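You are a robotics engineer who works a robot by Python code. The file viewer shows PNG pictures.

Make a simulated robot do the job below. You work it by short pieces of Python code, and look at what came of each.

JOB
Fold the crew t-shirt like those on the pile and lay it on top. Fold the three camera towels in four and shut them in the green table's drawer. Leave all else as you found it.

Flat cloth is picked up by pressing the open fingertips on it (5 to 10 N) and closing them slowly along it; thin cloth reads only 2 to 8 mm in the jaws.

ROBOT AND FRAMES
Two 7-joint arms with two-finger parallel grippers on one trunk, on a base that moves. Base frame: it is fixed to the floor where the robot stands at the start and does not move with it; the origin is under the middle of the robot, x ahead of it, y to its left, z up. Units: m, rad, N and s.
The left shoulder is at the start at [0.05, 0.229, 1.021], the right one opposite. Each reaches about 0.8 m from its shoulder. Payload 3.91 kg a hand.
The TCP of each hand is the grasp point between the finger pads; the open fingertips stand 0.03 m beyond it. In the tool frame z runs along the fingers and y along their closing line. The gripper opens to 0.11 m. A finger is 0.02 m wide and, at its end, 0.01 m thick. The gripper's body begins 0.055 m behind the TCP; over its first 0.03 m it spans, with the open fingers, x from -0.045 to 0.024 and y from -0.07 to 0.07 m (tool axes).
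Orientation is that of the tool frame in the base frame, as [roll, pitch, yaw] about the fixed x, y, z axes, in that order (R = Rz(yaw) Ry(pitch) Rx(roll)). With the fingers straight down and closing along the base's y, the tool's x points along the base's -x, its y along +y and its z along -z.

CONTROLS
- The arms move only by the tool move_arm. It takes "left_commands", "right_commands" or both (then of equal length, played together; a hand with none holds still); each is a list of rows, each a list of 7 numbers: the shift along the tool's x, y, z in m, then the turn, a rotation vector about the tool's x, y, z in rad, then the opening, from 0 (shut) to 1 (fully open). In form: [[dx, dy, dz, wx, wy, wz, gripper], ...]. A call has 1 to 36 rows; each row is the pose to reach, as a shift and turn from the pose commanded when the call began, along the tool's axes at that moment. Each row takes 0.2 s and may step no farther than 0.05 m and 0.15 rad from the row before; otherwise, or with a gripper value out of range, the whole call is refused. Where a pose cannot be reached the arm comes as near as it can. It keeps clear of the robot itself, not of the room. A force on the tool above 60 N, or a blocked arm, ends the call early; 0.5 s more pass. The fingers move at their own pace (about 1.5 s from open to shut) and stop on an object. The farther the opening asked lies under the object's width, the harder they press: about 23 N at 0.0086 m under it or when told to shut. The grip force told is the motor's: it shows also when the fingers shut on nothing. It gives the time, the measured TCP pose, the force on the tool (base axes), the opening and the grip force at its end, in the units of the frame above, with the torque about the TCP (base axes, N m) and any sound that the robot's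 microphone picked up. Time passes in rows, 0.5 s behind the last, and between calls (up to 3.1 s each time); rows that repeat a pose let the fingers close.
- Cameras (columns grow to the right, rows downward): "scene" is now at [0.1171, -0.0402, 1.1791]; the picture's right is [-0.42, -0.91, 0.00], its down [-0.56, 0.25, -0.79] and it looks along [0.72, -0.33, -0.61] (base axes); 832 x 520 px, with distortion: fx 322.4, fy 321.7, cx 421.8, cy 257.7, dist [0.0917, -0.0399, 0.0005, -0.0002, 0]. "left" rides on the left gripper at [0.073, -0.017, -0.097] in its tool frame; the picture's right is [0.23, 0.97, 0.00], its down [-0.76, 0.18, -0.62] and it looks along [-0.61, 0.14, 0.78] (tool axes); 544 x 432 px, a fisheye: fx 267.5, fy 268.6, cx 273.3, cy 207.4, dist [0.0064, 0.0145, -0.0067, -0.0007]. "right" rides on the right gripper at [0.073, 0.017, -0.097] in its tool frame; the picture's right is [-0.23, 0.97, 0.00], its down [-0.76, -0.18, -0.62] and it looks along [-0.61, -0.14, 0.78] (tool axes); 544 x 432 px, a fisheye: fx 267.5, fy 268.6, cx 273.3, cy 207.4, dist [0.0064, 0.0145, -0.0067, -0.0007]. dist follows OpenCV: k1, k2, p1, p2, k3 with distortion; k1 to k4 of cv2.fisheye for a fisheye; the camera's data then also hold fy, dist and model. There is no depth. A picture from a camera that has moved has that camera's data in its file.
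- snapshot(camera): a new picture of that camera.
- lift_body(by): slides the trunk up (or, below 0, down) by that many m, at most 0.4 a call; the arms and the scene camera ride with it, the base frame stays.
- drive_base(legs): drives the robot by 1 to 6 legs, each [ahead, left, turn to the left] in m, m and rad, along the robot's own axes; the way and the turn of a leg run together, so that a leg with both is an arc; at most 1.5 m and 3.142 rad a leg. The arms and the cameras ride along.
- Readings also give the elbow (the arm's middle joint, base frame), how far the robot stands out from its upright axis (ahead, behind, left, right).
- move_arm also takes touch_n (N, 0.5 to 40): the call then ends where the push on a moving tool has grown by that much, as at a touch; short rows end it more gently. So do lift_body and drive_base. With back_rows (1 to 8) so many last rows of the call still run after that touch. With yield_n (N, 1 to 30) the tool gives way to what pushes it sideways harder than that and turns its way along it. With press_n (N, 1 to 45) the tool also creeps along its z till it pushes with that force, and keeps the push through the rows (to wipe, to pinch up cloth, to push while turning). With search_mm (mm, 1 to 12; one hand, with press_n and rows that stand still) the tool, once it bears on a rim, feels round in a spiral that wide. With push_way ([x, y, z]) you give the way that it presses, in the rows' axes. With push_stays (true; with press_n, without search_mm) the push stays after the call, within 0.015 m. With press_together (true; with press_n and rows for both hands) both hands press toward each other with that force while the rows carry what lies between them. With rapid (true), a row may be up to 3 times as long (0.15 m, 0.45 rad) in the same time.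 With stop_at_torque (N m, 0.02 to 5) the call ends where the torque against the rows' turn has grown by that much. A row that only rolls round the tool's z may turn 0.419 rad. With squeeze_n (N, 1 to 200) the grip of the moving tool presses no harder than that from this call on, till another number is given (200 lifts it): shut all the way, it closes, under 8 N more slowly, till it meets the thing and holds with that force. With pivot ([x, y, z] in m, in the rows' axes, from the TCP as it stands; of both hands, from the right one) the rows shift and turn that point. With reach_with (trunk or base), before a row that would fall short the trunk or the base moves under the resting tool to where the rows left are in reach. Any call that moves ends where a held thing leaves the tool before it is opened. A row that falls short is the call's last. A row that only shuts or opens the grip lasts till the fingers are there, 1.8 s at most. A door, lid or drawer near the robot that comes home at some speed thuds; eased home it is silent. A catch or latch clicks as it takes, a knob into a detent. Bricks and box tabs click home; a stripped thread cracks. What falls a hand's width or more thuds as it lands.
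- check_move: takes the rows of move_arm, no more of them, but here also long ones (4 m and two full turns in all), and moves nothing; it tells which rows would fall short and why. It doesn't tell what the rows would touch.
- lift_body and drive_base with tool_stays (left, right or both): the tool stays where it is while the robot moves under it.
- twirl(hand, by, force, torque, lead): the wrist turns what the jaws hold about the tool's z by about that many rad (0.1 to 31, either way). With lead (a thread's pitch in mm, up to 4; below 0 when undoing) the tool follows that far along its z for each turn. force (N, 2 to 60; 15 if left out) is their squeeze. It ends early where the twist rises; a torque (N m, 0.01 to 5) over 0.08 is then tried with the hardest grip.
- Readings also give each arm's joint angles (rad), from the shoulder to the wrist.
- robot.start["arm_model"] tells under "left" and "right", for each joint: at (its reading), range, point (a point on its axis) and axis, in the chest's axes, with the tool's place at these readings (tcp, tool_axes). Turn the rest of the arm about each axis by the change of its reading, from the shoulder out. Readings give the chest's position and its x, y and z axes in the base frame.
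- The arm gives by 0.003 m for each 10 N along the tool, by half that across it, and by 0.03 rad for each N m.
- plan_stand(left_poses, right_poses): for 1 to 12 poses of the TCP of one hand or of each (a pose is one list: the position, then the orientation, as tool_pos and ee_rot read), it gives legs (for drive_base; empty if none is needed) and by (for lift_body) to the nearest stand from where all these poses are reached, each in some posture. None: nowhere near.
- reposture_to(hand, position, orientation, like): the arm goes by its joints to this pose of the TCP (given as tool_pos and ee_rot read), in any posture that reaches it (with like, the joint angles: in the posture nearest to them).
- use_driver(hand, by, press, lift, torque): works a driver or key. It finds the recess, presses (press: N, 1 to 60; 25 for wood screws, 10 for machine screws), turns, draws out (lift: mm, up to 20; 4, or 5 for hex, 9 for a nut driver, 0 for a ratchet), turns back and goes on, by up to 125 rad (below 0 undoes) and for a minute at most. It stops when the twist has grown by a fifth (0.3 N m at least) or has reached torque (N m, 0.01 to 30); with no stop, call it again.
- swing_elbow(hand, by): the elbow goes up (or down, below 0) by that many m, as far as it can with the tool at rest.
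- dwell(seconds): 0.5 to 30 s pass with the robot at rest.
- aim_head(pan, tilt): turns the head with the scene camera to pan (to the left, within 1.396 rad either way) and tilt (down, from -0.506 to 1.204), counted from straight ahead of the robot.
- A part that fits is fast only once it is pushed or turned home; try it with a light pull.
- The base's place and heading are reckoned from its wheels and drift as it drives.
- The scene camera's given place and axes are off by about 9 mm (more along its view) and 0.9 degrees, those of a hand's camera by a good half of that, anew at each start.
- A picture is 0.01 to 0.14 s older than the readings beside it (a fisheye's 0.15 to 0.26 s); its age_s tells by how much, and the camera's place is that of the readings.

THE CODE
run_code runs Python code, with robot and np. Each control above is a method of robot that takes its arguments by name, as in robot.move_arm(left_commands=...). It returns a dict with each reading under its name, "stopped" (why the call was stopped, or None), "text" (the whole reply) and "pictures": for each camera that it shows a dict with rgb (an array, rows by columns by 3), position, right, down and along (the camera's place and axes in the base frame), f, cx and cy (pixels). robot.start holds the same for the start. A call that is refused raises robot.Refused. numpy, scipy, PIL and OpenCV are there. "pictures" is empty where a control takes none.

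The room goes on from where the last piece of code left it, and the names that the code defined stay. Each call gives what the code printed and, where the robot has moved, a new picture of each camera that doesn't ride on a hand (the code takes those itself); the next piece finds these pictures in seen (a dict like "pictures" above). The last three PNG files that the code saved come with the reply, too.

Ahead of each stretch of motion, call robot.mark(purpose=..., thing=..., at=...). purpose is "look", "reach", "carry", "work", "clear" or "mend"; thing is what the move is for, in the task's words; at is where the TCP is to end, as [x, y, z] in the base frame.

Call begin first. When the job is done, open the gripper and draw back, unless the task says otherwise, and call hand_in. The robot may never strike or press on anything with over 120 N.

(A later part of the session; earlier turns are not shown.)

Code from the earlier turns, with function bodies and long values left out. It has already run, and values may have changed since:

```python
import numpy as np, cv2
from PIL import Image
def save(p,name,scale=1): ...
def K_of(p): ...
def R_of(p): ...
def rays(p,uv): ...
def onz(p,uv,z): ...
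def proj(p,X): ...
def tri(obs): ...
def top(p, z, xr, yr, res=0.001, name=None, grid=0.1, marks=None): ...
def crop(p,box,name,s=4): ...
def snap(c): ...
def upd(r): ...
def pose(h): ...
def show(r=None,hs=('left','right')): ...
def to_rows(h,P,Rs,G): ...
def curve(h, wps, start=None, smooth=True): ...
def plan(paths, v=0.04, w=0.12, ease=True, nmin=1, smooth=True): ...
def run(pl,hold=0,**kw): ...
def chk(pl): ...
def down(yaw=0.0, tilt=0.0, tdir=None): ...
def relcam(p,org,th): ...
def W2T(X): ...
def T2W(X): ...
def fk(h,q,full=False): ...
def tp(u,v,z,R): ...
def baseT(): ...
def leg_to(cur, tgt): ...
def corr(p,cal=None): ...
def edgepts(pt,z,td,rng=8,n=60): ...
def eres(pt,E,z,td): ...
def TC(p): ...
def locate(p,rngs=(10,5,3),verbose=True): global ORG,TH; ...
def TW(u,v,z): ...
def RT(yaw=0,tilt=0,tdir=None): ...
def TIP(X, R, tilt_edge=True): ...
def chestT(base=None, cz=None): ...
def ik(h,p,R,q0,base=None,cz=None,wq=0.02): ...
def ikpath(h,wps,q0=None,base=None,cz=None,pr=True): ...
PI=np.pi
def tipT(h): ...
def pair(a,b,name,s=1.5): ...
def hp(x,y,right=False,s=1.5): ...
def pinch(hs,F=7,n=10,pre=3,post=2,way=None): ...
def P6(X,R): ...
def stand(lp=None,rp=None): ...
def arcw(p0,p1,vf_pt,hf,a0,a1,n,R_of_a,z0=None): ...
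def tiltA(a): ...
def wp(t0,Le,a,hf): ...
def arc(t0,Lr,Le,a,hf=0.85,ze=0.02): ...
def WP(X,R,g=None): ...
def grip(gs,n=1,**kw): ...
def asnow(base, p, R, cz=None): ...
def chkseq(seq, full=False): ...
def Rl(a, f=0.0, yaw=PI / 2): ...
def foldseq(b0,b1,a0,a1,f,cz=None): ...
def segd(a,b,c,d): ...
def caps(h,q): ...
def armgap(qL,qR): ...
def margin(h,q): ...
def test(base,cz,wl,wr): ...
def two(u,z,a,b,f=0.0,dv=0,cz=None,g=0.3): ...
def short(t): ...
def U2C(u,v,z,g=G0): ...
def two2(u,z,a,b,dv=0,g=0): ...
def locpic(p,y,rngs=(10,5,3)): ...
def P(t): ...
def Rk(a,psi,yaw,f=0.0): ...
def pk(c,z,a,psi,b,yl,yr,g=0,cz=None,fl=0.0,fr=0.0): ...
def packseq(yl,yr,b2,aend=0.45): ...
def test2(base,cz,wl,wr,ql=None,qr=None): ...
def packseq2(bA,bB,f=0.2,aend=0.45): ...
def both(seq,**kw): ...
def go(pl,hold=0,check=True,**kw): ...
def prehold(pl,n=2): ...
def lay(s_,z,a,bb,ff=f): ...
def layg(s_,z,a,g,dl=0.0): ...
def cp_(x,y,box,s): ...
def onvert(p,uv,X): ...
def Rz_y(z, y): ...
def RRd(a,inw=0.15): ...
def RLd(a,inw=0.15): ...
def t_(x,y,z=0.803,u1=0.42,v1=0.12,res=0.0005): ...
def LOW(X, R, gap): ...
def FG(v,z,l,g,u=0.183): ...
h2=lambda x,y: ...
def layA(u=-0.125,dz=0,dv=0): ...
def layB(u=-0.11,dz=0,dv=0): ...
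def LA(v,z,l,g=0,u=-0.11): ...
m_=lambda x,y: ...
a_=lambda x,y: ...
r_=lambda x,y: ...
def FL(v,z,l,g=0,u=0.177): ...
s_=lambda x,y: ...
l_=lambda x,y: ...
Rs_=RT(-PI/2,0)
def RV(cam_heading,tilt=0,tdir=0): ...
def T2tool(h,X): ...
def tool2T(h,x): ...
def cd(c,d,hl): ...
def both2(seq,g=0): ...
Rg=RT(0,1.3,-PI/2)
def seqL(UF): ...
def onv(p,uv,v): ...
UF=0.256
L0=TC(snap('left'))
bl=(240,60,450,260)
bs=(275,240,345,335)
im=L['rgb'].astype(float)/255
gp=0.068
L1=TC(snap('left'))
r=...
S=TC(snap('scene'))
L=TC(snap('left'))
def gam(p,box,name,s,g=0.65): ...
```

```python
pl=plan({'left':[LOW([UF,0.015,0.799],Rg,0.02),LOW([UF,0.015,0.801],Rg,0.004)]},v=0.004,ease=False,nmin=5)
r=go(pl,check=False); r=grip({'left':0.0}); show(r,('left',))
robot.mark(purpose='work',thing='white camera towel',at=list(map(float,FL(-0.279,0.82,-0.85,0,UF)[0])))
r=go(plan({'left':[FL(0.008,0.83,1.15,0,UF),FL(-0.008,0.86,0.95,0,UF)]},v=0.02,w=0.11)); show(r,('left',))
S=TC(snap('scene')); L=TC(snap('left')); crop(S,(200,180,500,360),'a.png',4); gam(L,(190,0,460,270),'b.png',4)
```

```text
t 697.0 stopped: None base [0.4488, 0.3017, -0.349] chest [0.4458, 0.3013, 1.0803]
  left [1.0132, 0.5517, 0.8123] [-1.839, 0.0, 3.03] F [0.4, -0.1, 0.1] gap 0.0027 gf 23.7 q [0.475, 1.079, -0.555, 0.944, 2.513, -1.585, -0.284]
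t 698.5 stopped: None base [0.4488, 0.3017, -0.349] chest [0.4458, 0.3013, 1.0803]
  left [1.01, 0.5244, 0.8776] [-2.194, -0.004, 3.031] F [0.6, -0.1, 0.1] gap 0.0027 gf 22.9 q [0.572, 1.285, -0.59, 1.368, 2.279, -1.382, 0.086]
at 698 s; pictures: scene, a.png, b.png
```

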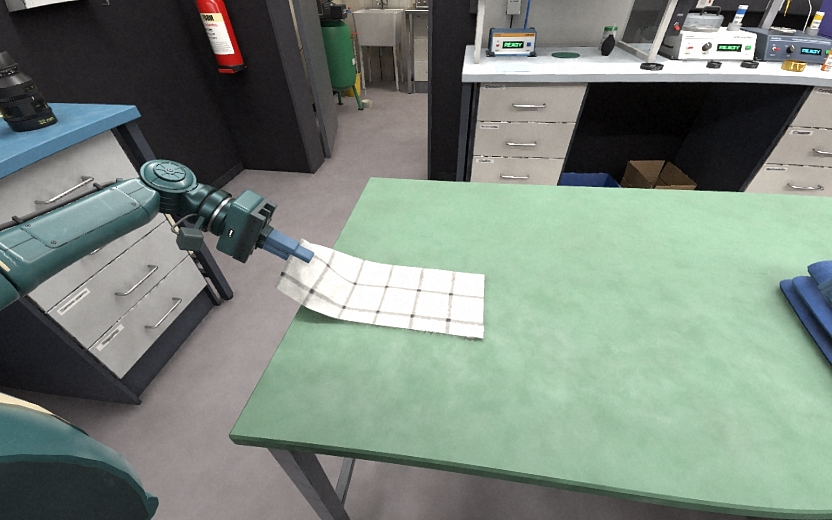

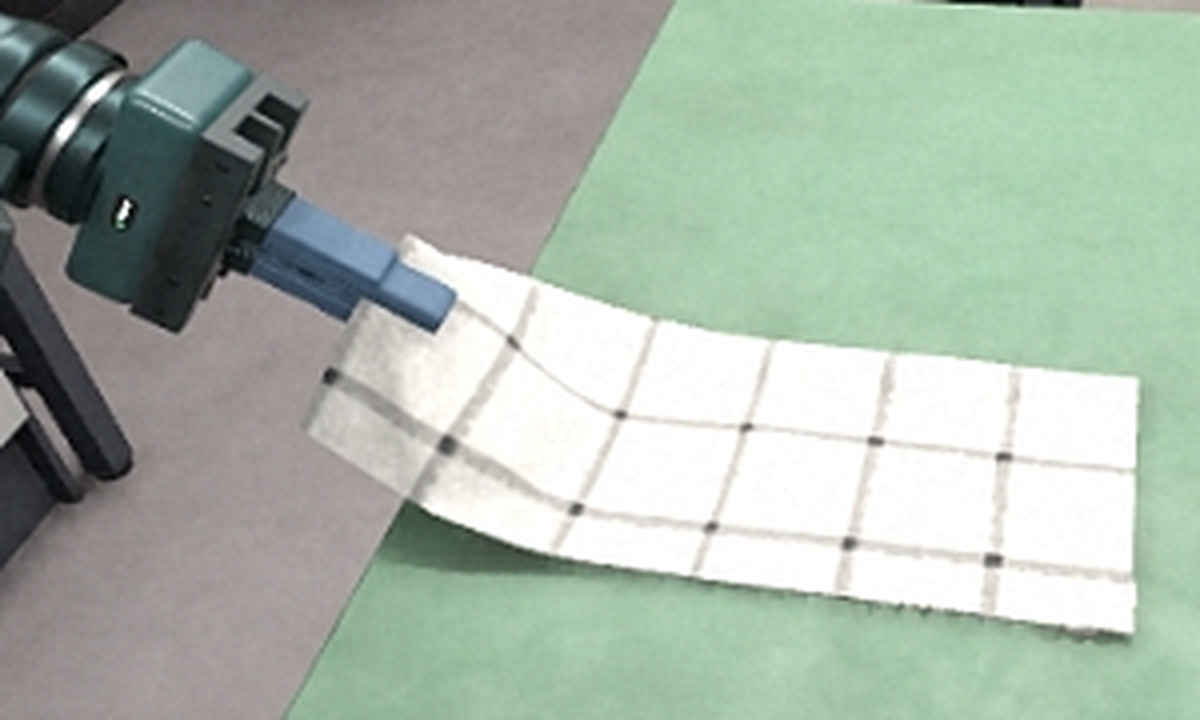

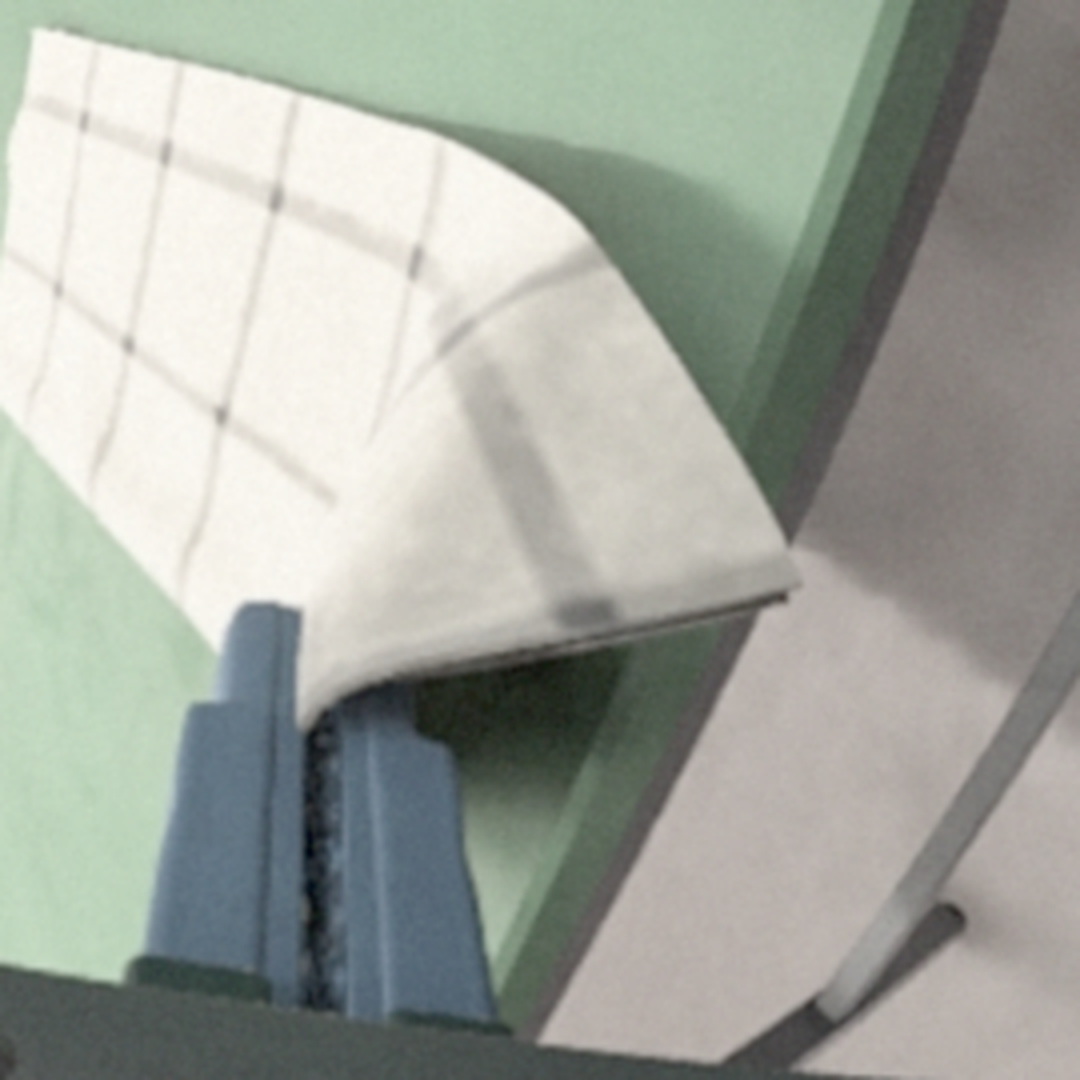

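```python
wl=[FL(-0.068,0.917,0.45,0,0.255),FL(-0.15,0.937,-0.1,0,0.252),FL(-0.212,0.915,-0.5,0,0.249),FL(-0.258,0.872,-0.78,0,0.246)]
pl=plan({'left':wl},v=0.028,w=0.12)
r=go(pl); show(r,('left',))
S=TC(snap('scene')); L=TC(snap('left')); Rr=TC(snap('right'))
crop(S,(340,180,580,370),'a.png',5); pair(L,Rr,'b.png',1.6)
```

```text
t 702.5 stopped: None base [0.4488, 0.3018, -0.349] chest [0.4458, 0.3015, 1.0799]
  left [0.9668, 0.2325, 0.8937] [2.365, 0.002, 3.025] F [-0.1, 0.2, -0.2] gap 0.0027 gf 23.2 q [1.684, -0.002, -1.984, 1.018, 1.599, -2.007, 1.159]
at 703 s; pictures: scene, a.png, b.png
```

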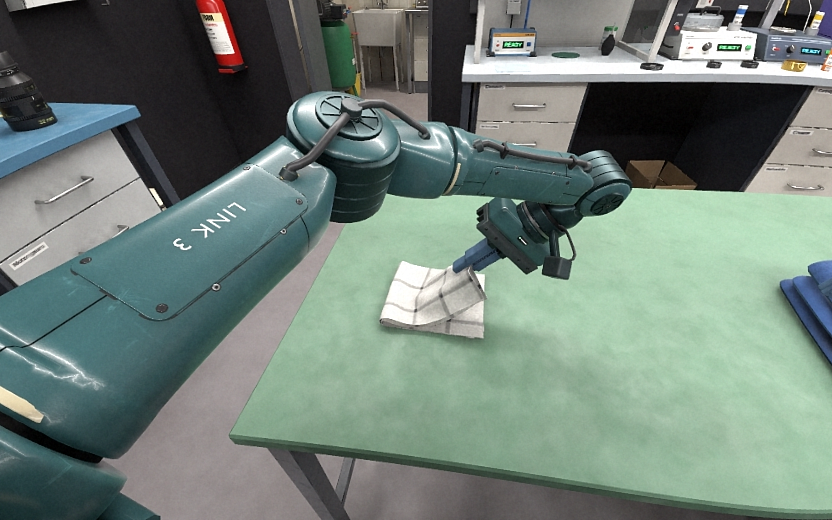

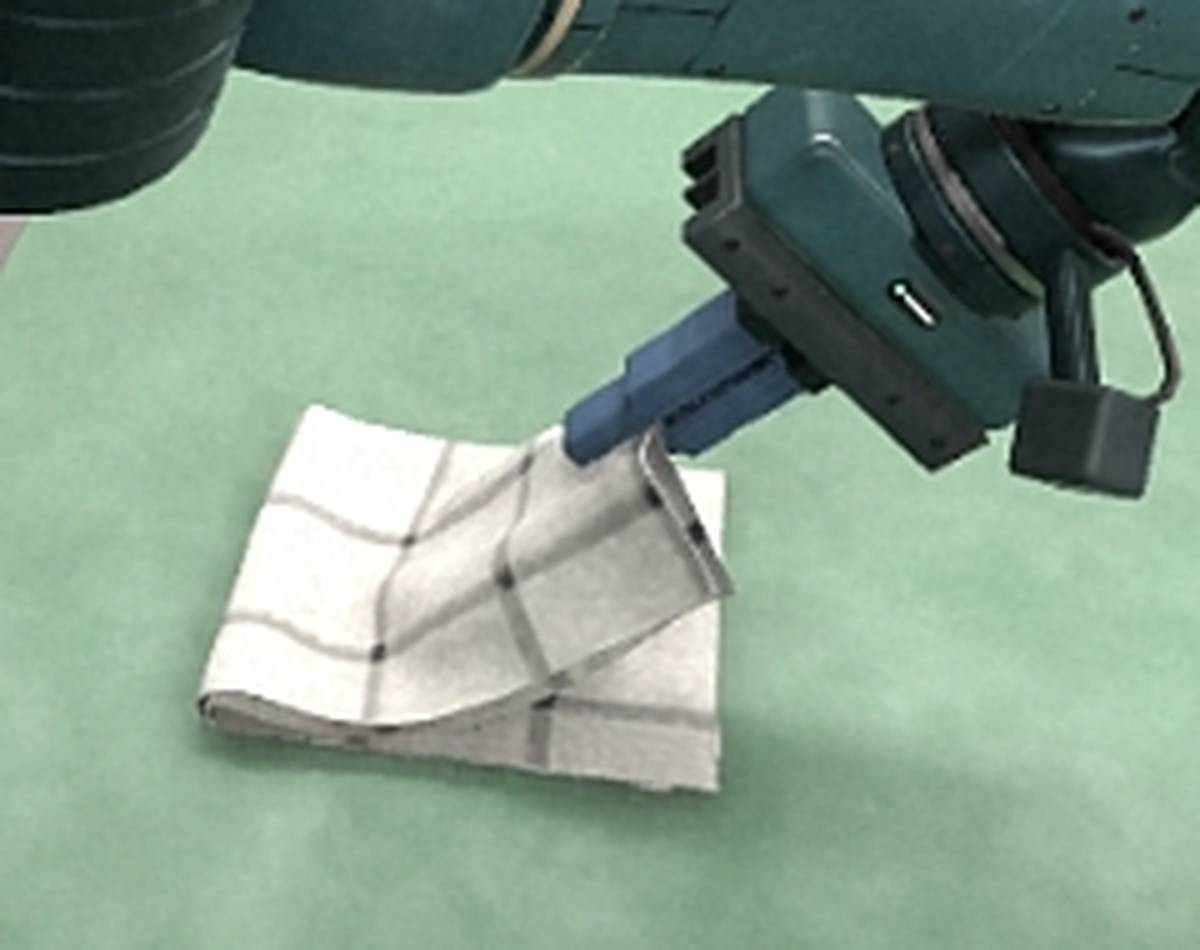

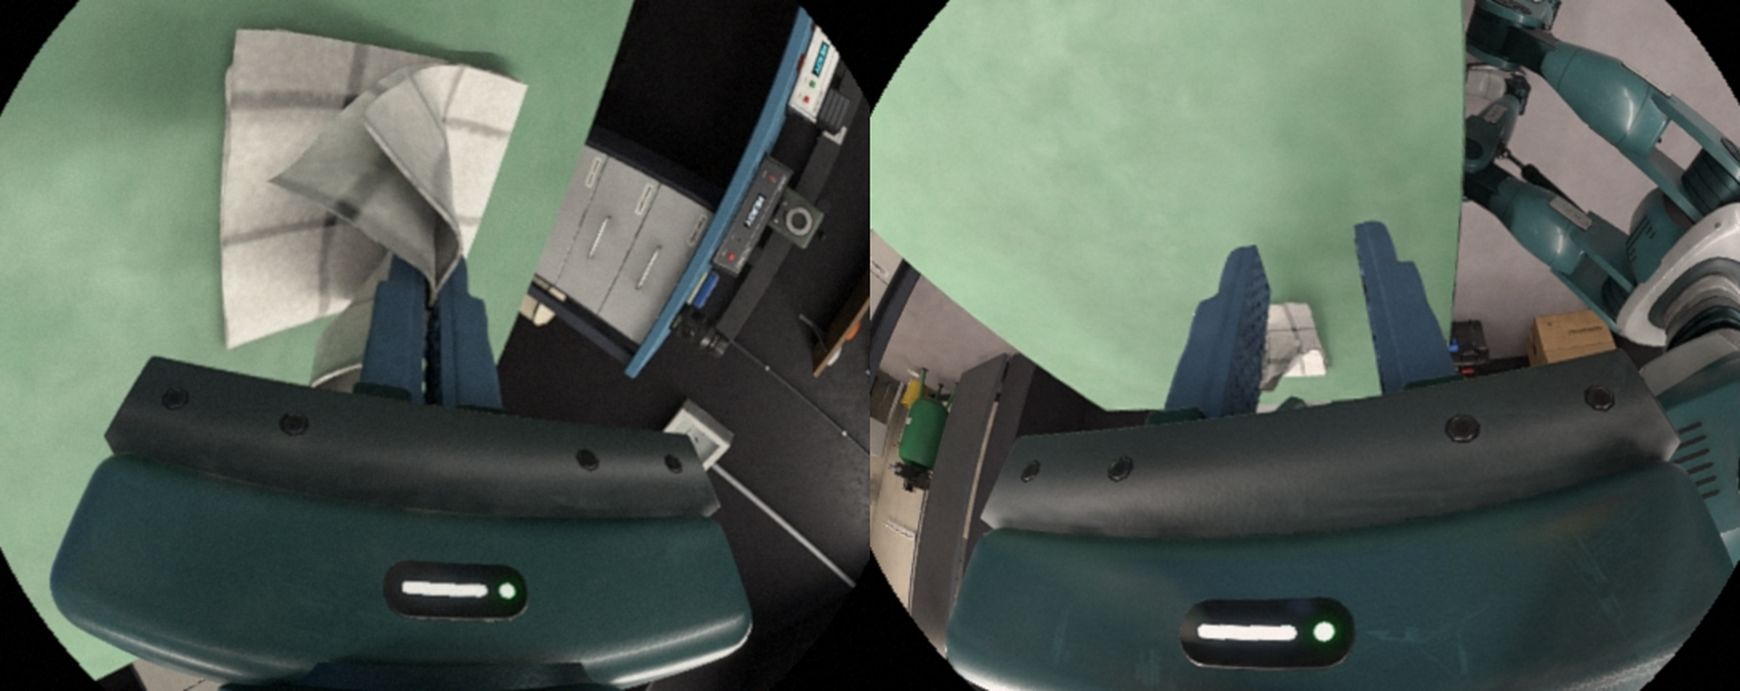

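```python
for l in (-0.85,-0.8,-0.75):
    pl=plan({'left':[FL(-0.276,0.846,l+0.02,0,0.245),FL(-0.284,0.819,l,0,0.245)]},v=0.012,w=0.1)
    t=chk(pl); print(l,short(t))
    if t.startswith('every'): break
r=go(pl); show(r,('left',)); LF=l
S=TC(snap('scene')); L=TC(snap('left')); Rr=TC(snap('right'))
crop(S,(340,200,580,370),'a.png',5); save(L,'b.png',2)
top(S,0.805,(0.10,0.40),(-0.40,-0.05),0.0004,'t.png',0.05)
```

```text
-0.85 every row is in reach
t 704.8 stopped: None base [0.4488, 0.3017, -0.349] chest [0.446, 0.3011, 1.0819]
  left [0.9634, 0.2045, 0.8383] [2.292, -0.002, 3.03] F [-0.1, 0.1, -0.3] gap 0.0027 gf 22.6 q [1.536, -0.208, -2.107, 0.693, 1.576, -1.972, 1.068]
at 705 s; pictures: scene, a.png, b.png, t.png
```

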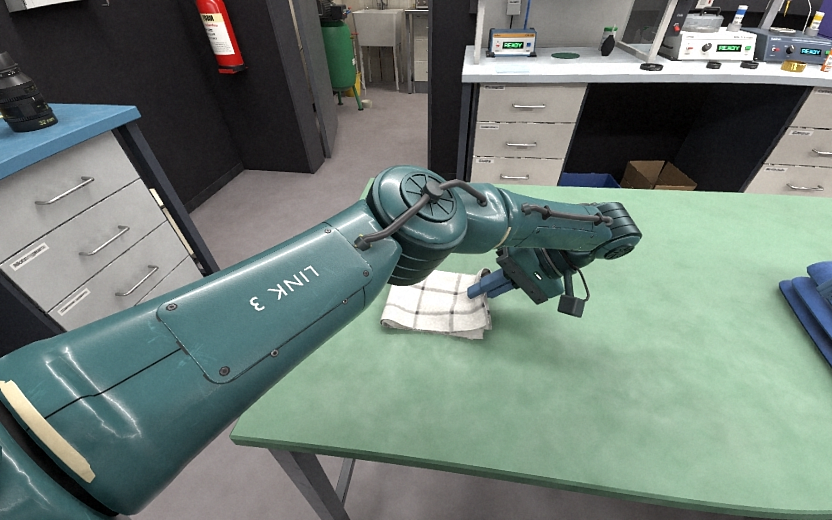

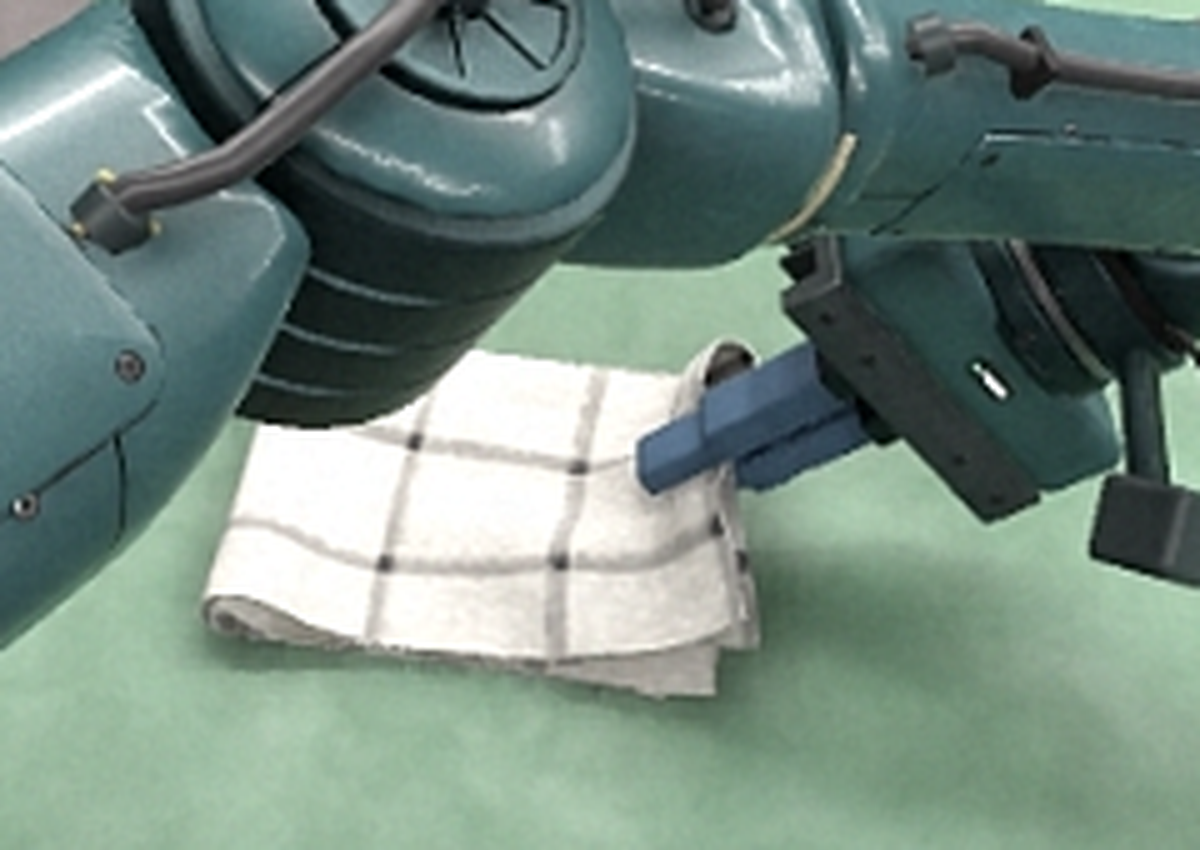

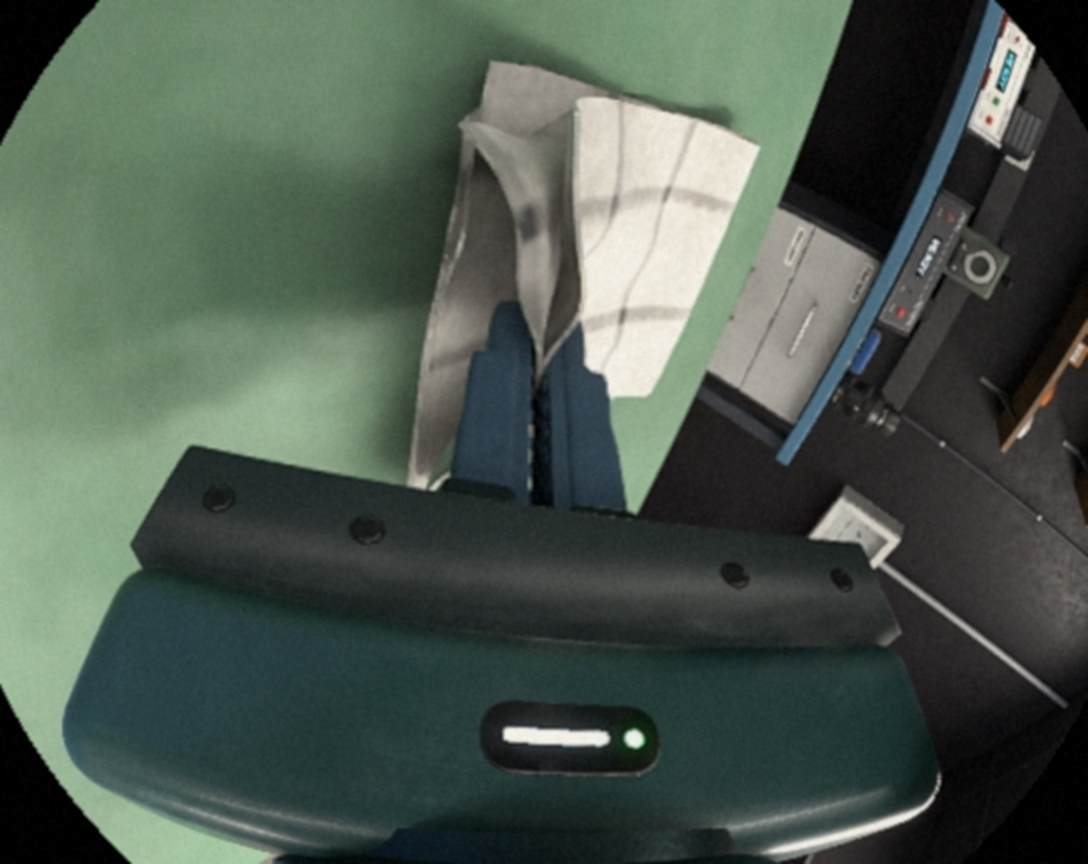

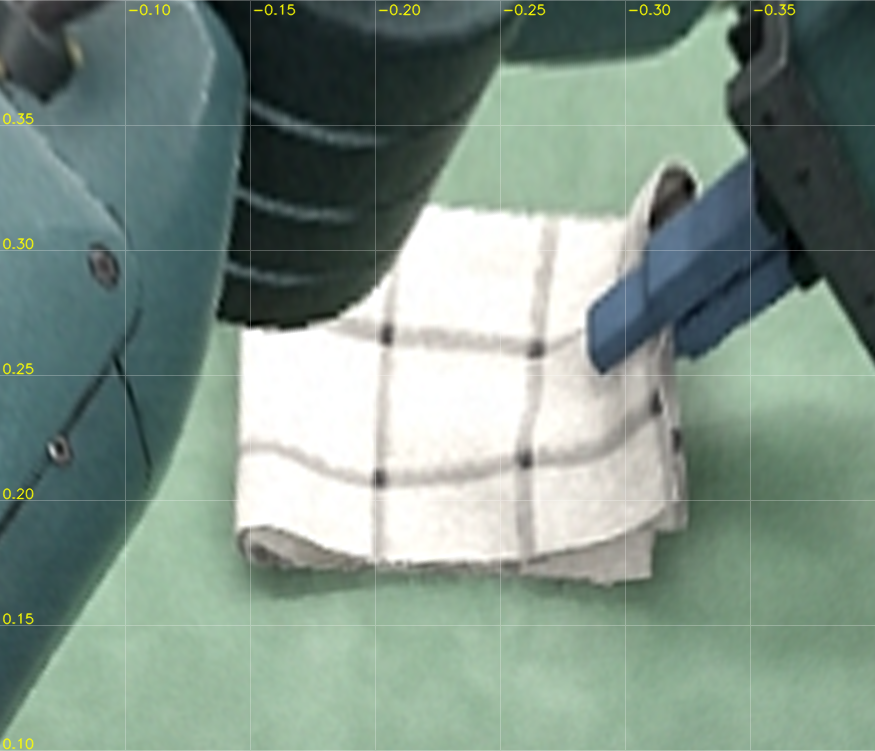

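```python
robot.mark(purpose='clear',thing='white camera towel',at=list(map(float,TIP([0.245,-0.25,0.90],RT(-0.6,-0.1,-PI/2)))))
pl=plan({'left':[FL(-0.303,0.826,-0.8,0.13,0.245),FL(-0.322,0.845,-0.68,0.13,0.245),FL(-0.31,0.885,-0.42,0.2,0.245),WP([0.245,-0.25,0.90],RT(-0.6,-0.1,-PI/2),0.4)]},v=0.022,w=0.11)
t=chk(pl); print(short(t))
if t.startswith('every'):
    grip({'left':0.13})
    pl=plan({'left':[FL(-0.303,0.826,-0.8,0.13,0.245),FL(-0.322,0.845,-0.68,0.13,0.245),FL(-0.31,0.885,-0.42,0.2,0.245),WP([0.245,-0.25,0.90],RT(-0.6,-0.1,-PI/2),0.4)]},v=0.022,w=0.11)
    r=go(pl); show(r,('left',))
    S=TC(snap('scene')); L=TC(snap('left'))
    crop(S,(350,230,520,360),'a.png',7); save(L,'b.png',2)
    top(S,0.805,(0.10,0.40),(-0.40,-0.05),0.0004,'t.png',0.05)
```

```text
every row is in reach
t 708.2 stopped: None base [0.4488, 0.3017, -0.349] chest [0.446, 0.3012, 1.0798]
  left [0.9691, 0.2584, 0.9294] [3.058, -0.051, 2.426] F [0.5, -0.3, -0.1] gap 0.0425 gf 0.0 q [1.78, 0.499, -1.752, 1.504, 1.721, -1.595, 0.618]
at 708 s; pictures: scene, a.png, b.png, t.png
```

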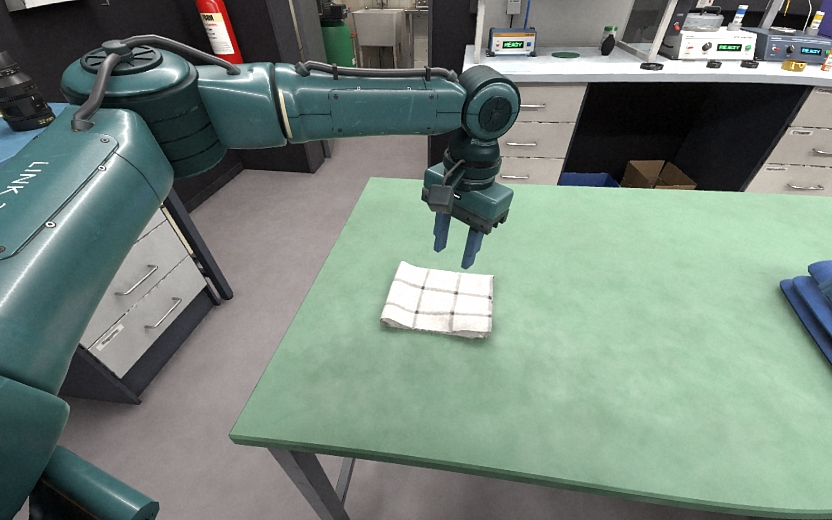

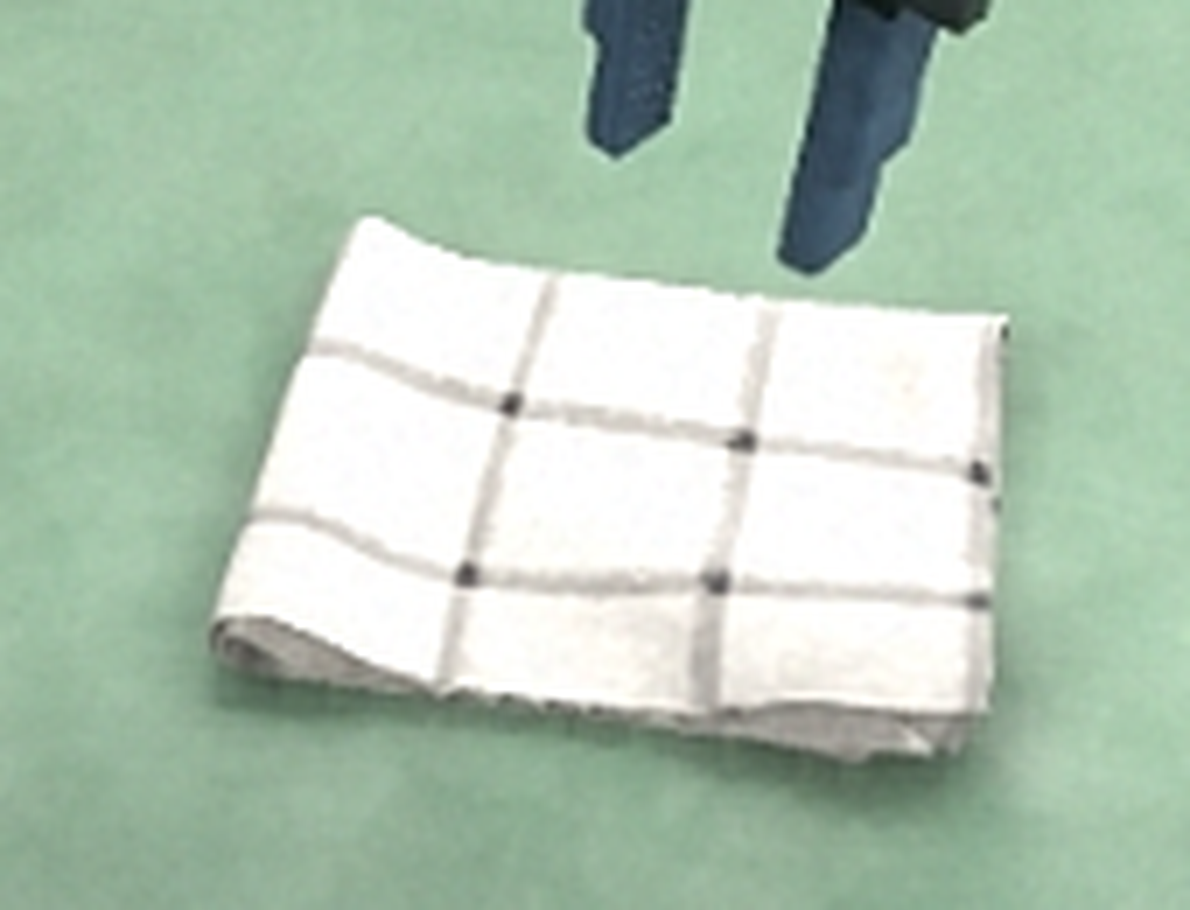

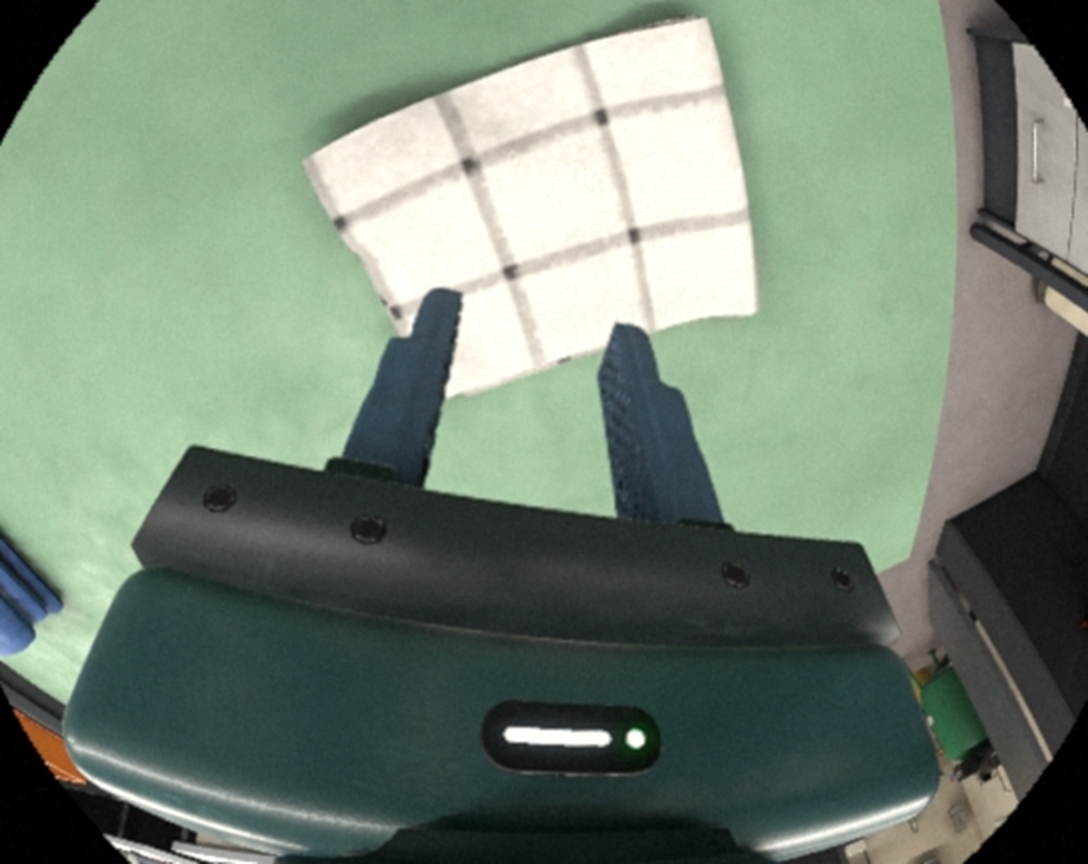

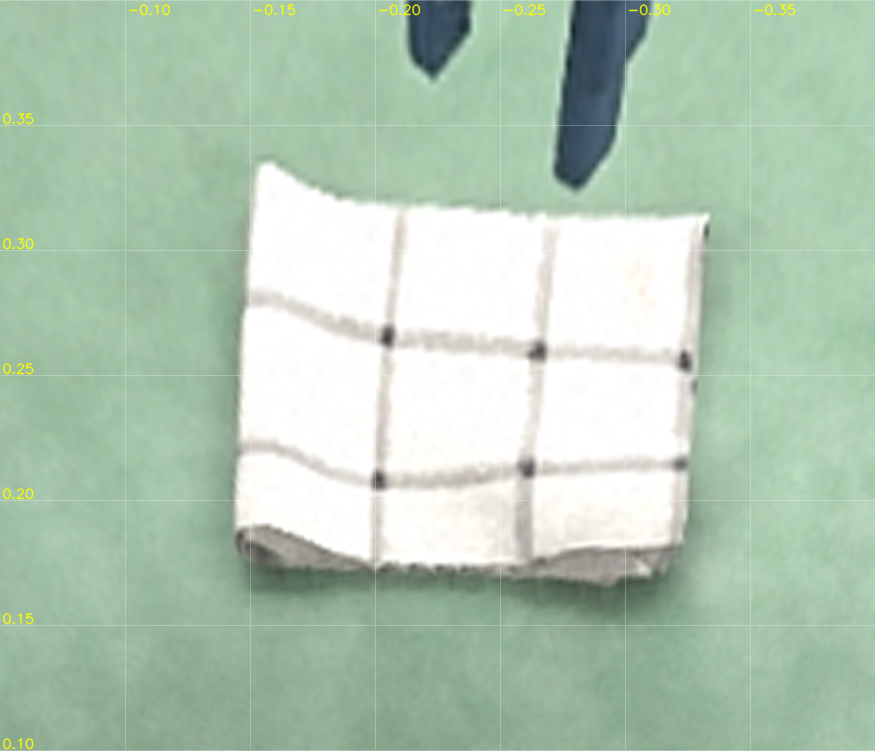

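```python
UP=0.247
robot.mark(purpose='reach',thing='white camera towel',at=list(map(float,TIP([UP,-0.215,0.805],Rs_))))
r=go(plan({'left':[WP([UP,-0.225,0.86],RT(-1.25,0),0.55),WP([UP,-0.215,0.822],Rs_,0.62)]},v=0.03,w=0.13))
r=go(plan({'left':[WP([UP,-0.215,0.795],Rs_,0.62)]},v=0.004,ease=False),touch_n=2.0); z0=tipT('left')[2]; print(tipT('left'))
robot.mark(purpose='carry',thing='white camera towel',at=list(map(float,TIP([UP,-0.036,z0],Rs_))))
r=go(plan({'left':[WP([UP+0.002,-0.036,z0],Rs_,0.62)]},v=0.013),press_n=2.5); show(r,('left',)); print(tipT('left'))
S=TC(snap('scene')); L=TC(snap('left'))
crop(S,(230,200,430,360),'a.png',6); save(L,'b.png',2)
top(S,0.805,(0.10,0.40),(-0.25,0.1),0.0004,'t.png',0.05)
```

```text
STOPPED stopped in row 7 (left hand): the force on the tool changed by as much as was asked; the commanded pose now lies on the row's line, as far along as the tool got
[ 0.24765688 -0.21597405  0.80150004]
t 715.9 stopped: None base [0.4488, 0.3017, -0.349] chest [0.4459, 0.3008, 1.0803]
  left [0.9969, 0.4736, 0.8314] [-3.138, 0.0, 1.454] F [0.2, -1.2, 2.7] gap 0.0685 gf 0.1 q [1.566, 1.122, -1.751, 1.709, 1.546, -1.391, -0.747]
[ 0.24836864 -0.03582377  0.80140019]
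at 716 s; pictures: scene, a.png, b.png, t.png
```

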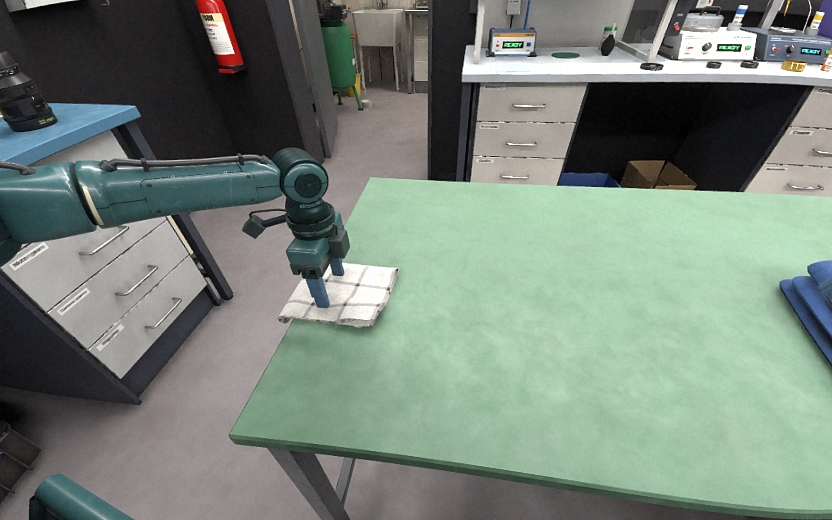

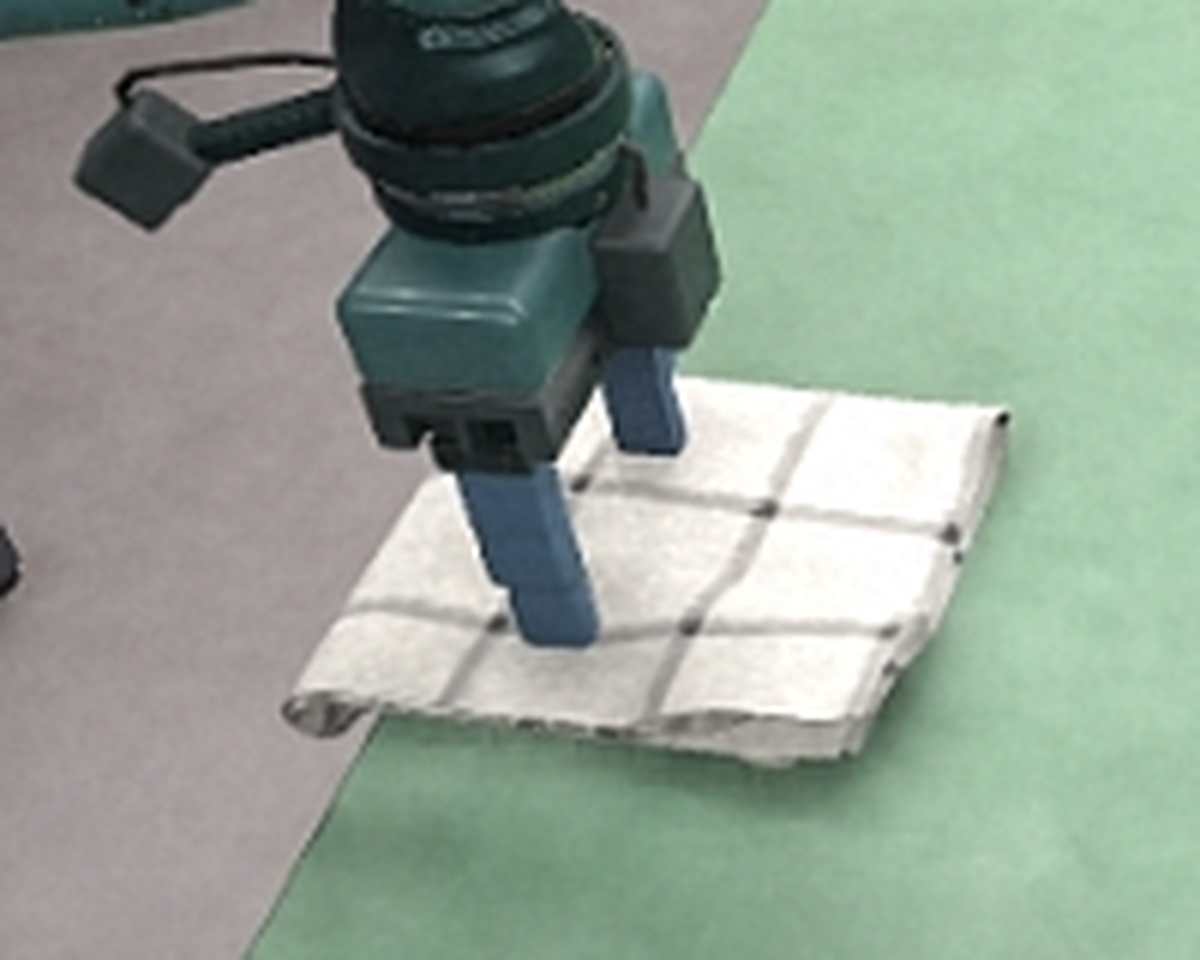

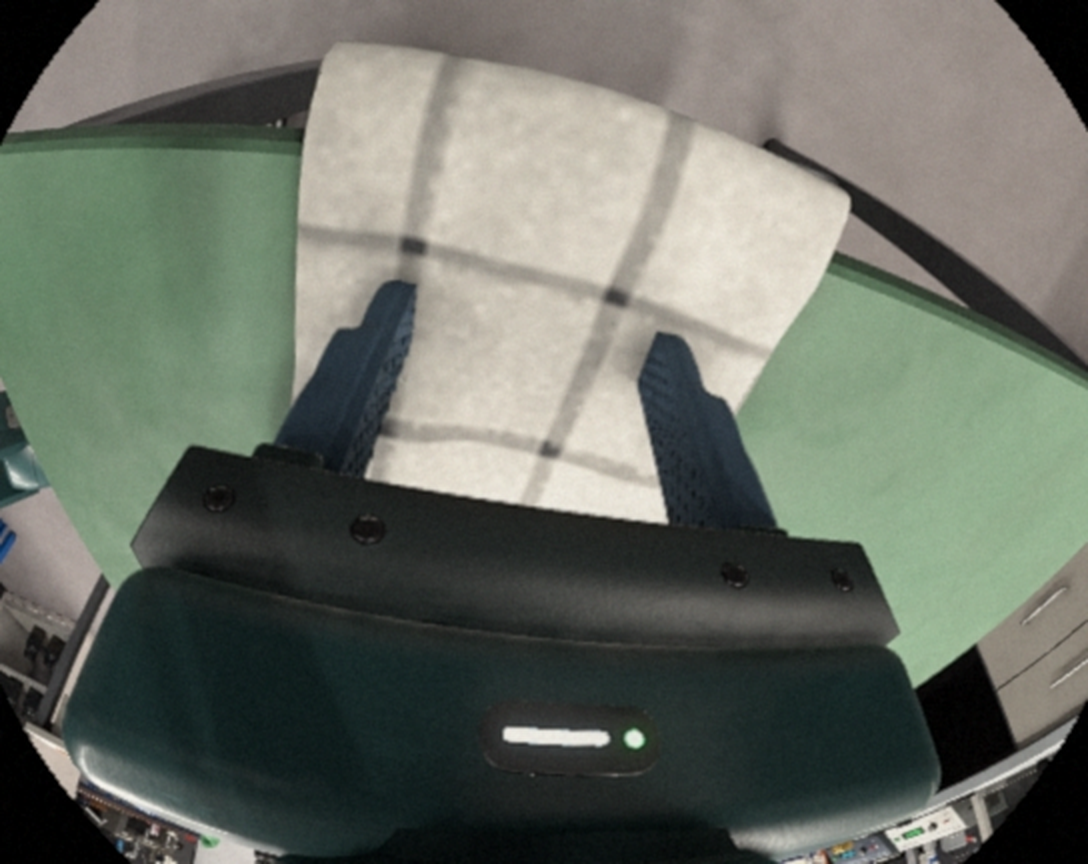

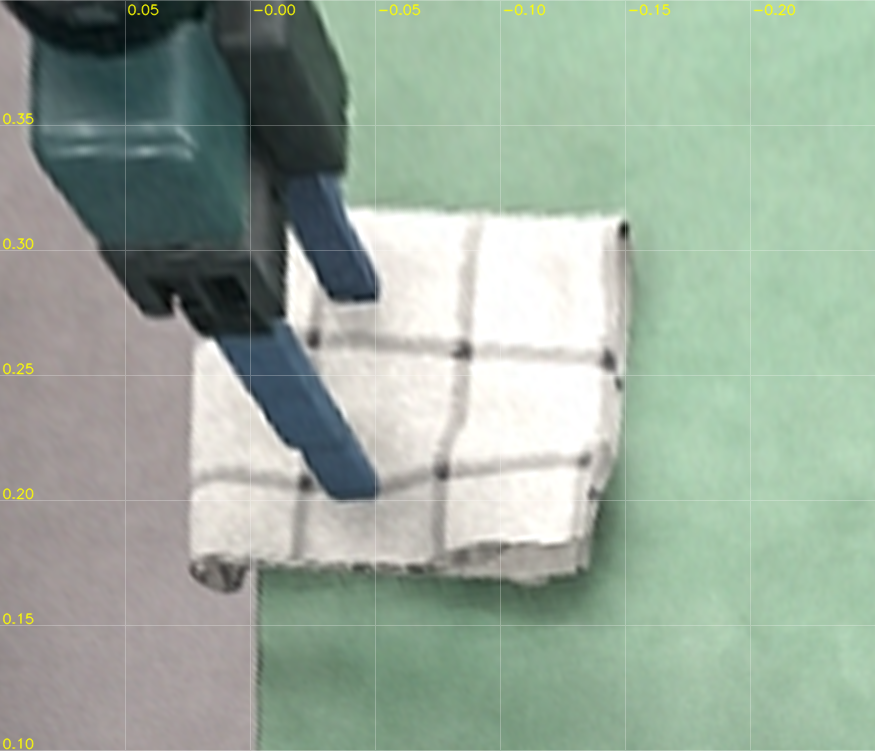

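```python
r=go(plan({'left':[WP([UP+0.002,-0.028,z0],Rs_,0.62)]},v=0.004,ease=False),press_n=2.5)
UG=0.248; gp=0.068
robot.mark(purpose='reach',thing='white camera towel',at=list(map(float,LOW([UG,0.010,0.797],Rg,0.005)[0])))
pl=plan({'left':[WP([UP,-0.022,0.835],Rs_,0.62),WP([UG,0.03,0.86],RT(-0.75,0.55,-PI/2),0.62),LOW([UG,0.075,0.80],RT(0,1.2,-PI/2),gp),LOW([UG,0.052,0.758],Rg,gp)]},v=0.03,w=0.13)
r=go(pl); show(r,('left',))
S=TC(snap('scene')); L=TC(snap('left')); crop(S,(220,220,420,360),'a.png',6); gam(L,(0,0,544,432),'b.png',2)
```

```text
t 721.3 stopped: None base [0.4488, 0.3017, -0.349] chest [0.446, 0.3011, 1.081]
  left [1.0086, 0.5808, 0.7973] [-1.835, 0.002, 3.032] F [0.1, -0.4, -0.3] gap 0.0685 gf 0.0 q [0.766, 1.159, -1.199, 0.801, 2.875, -1.611, -0.515]
at 721 s; pictures: scene, a.png, b.png
```

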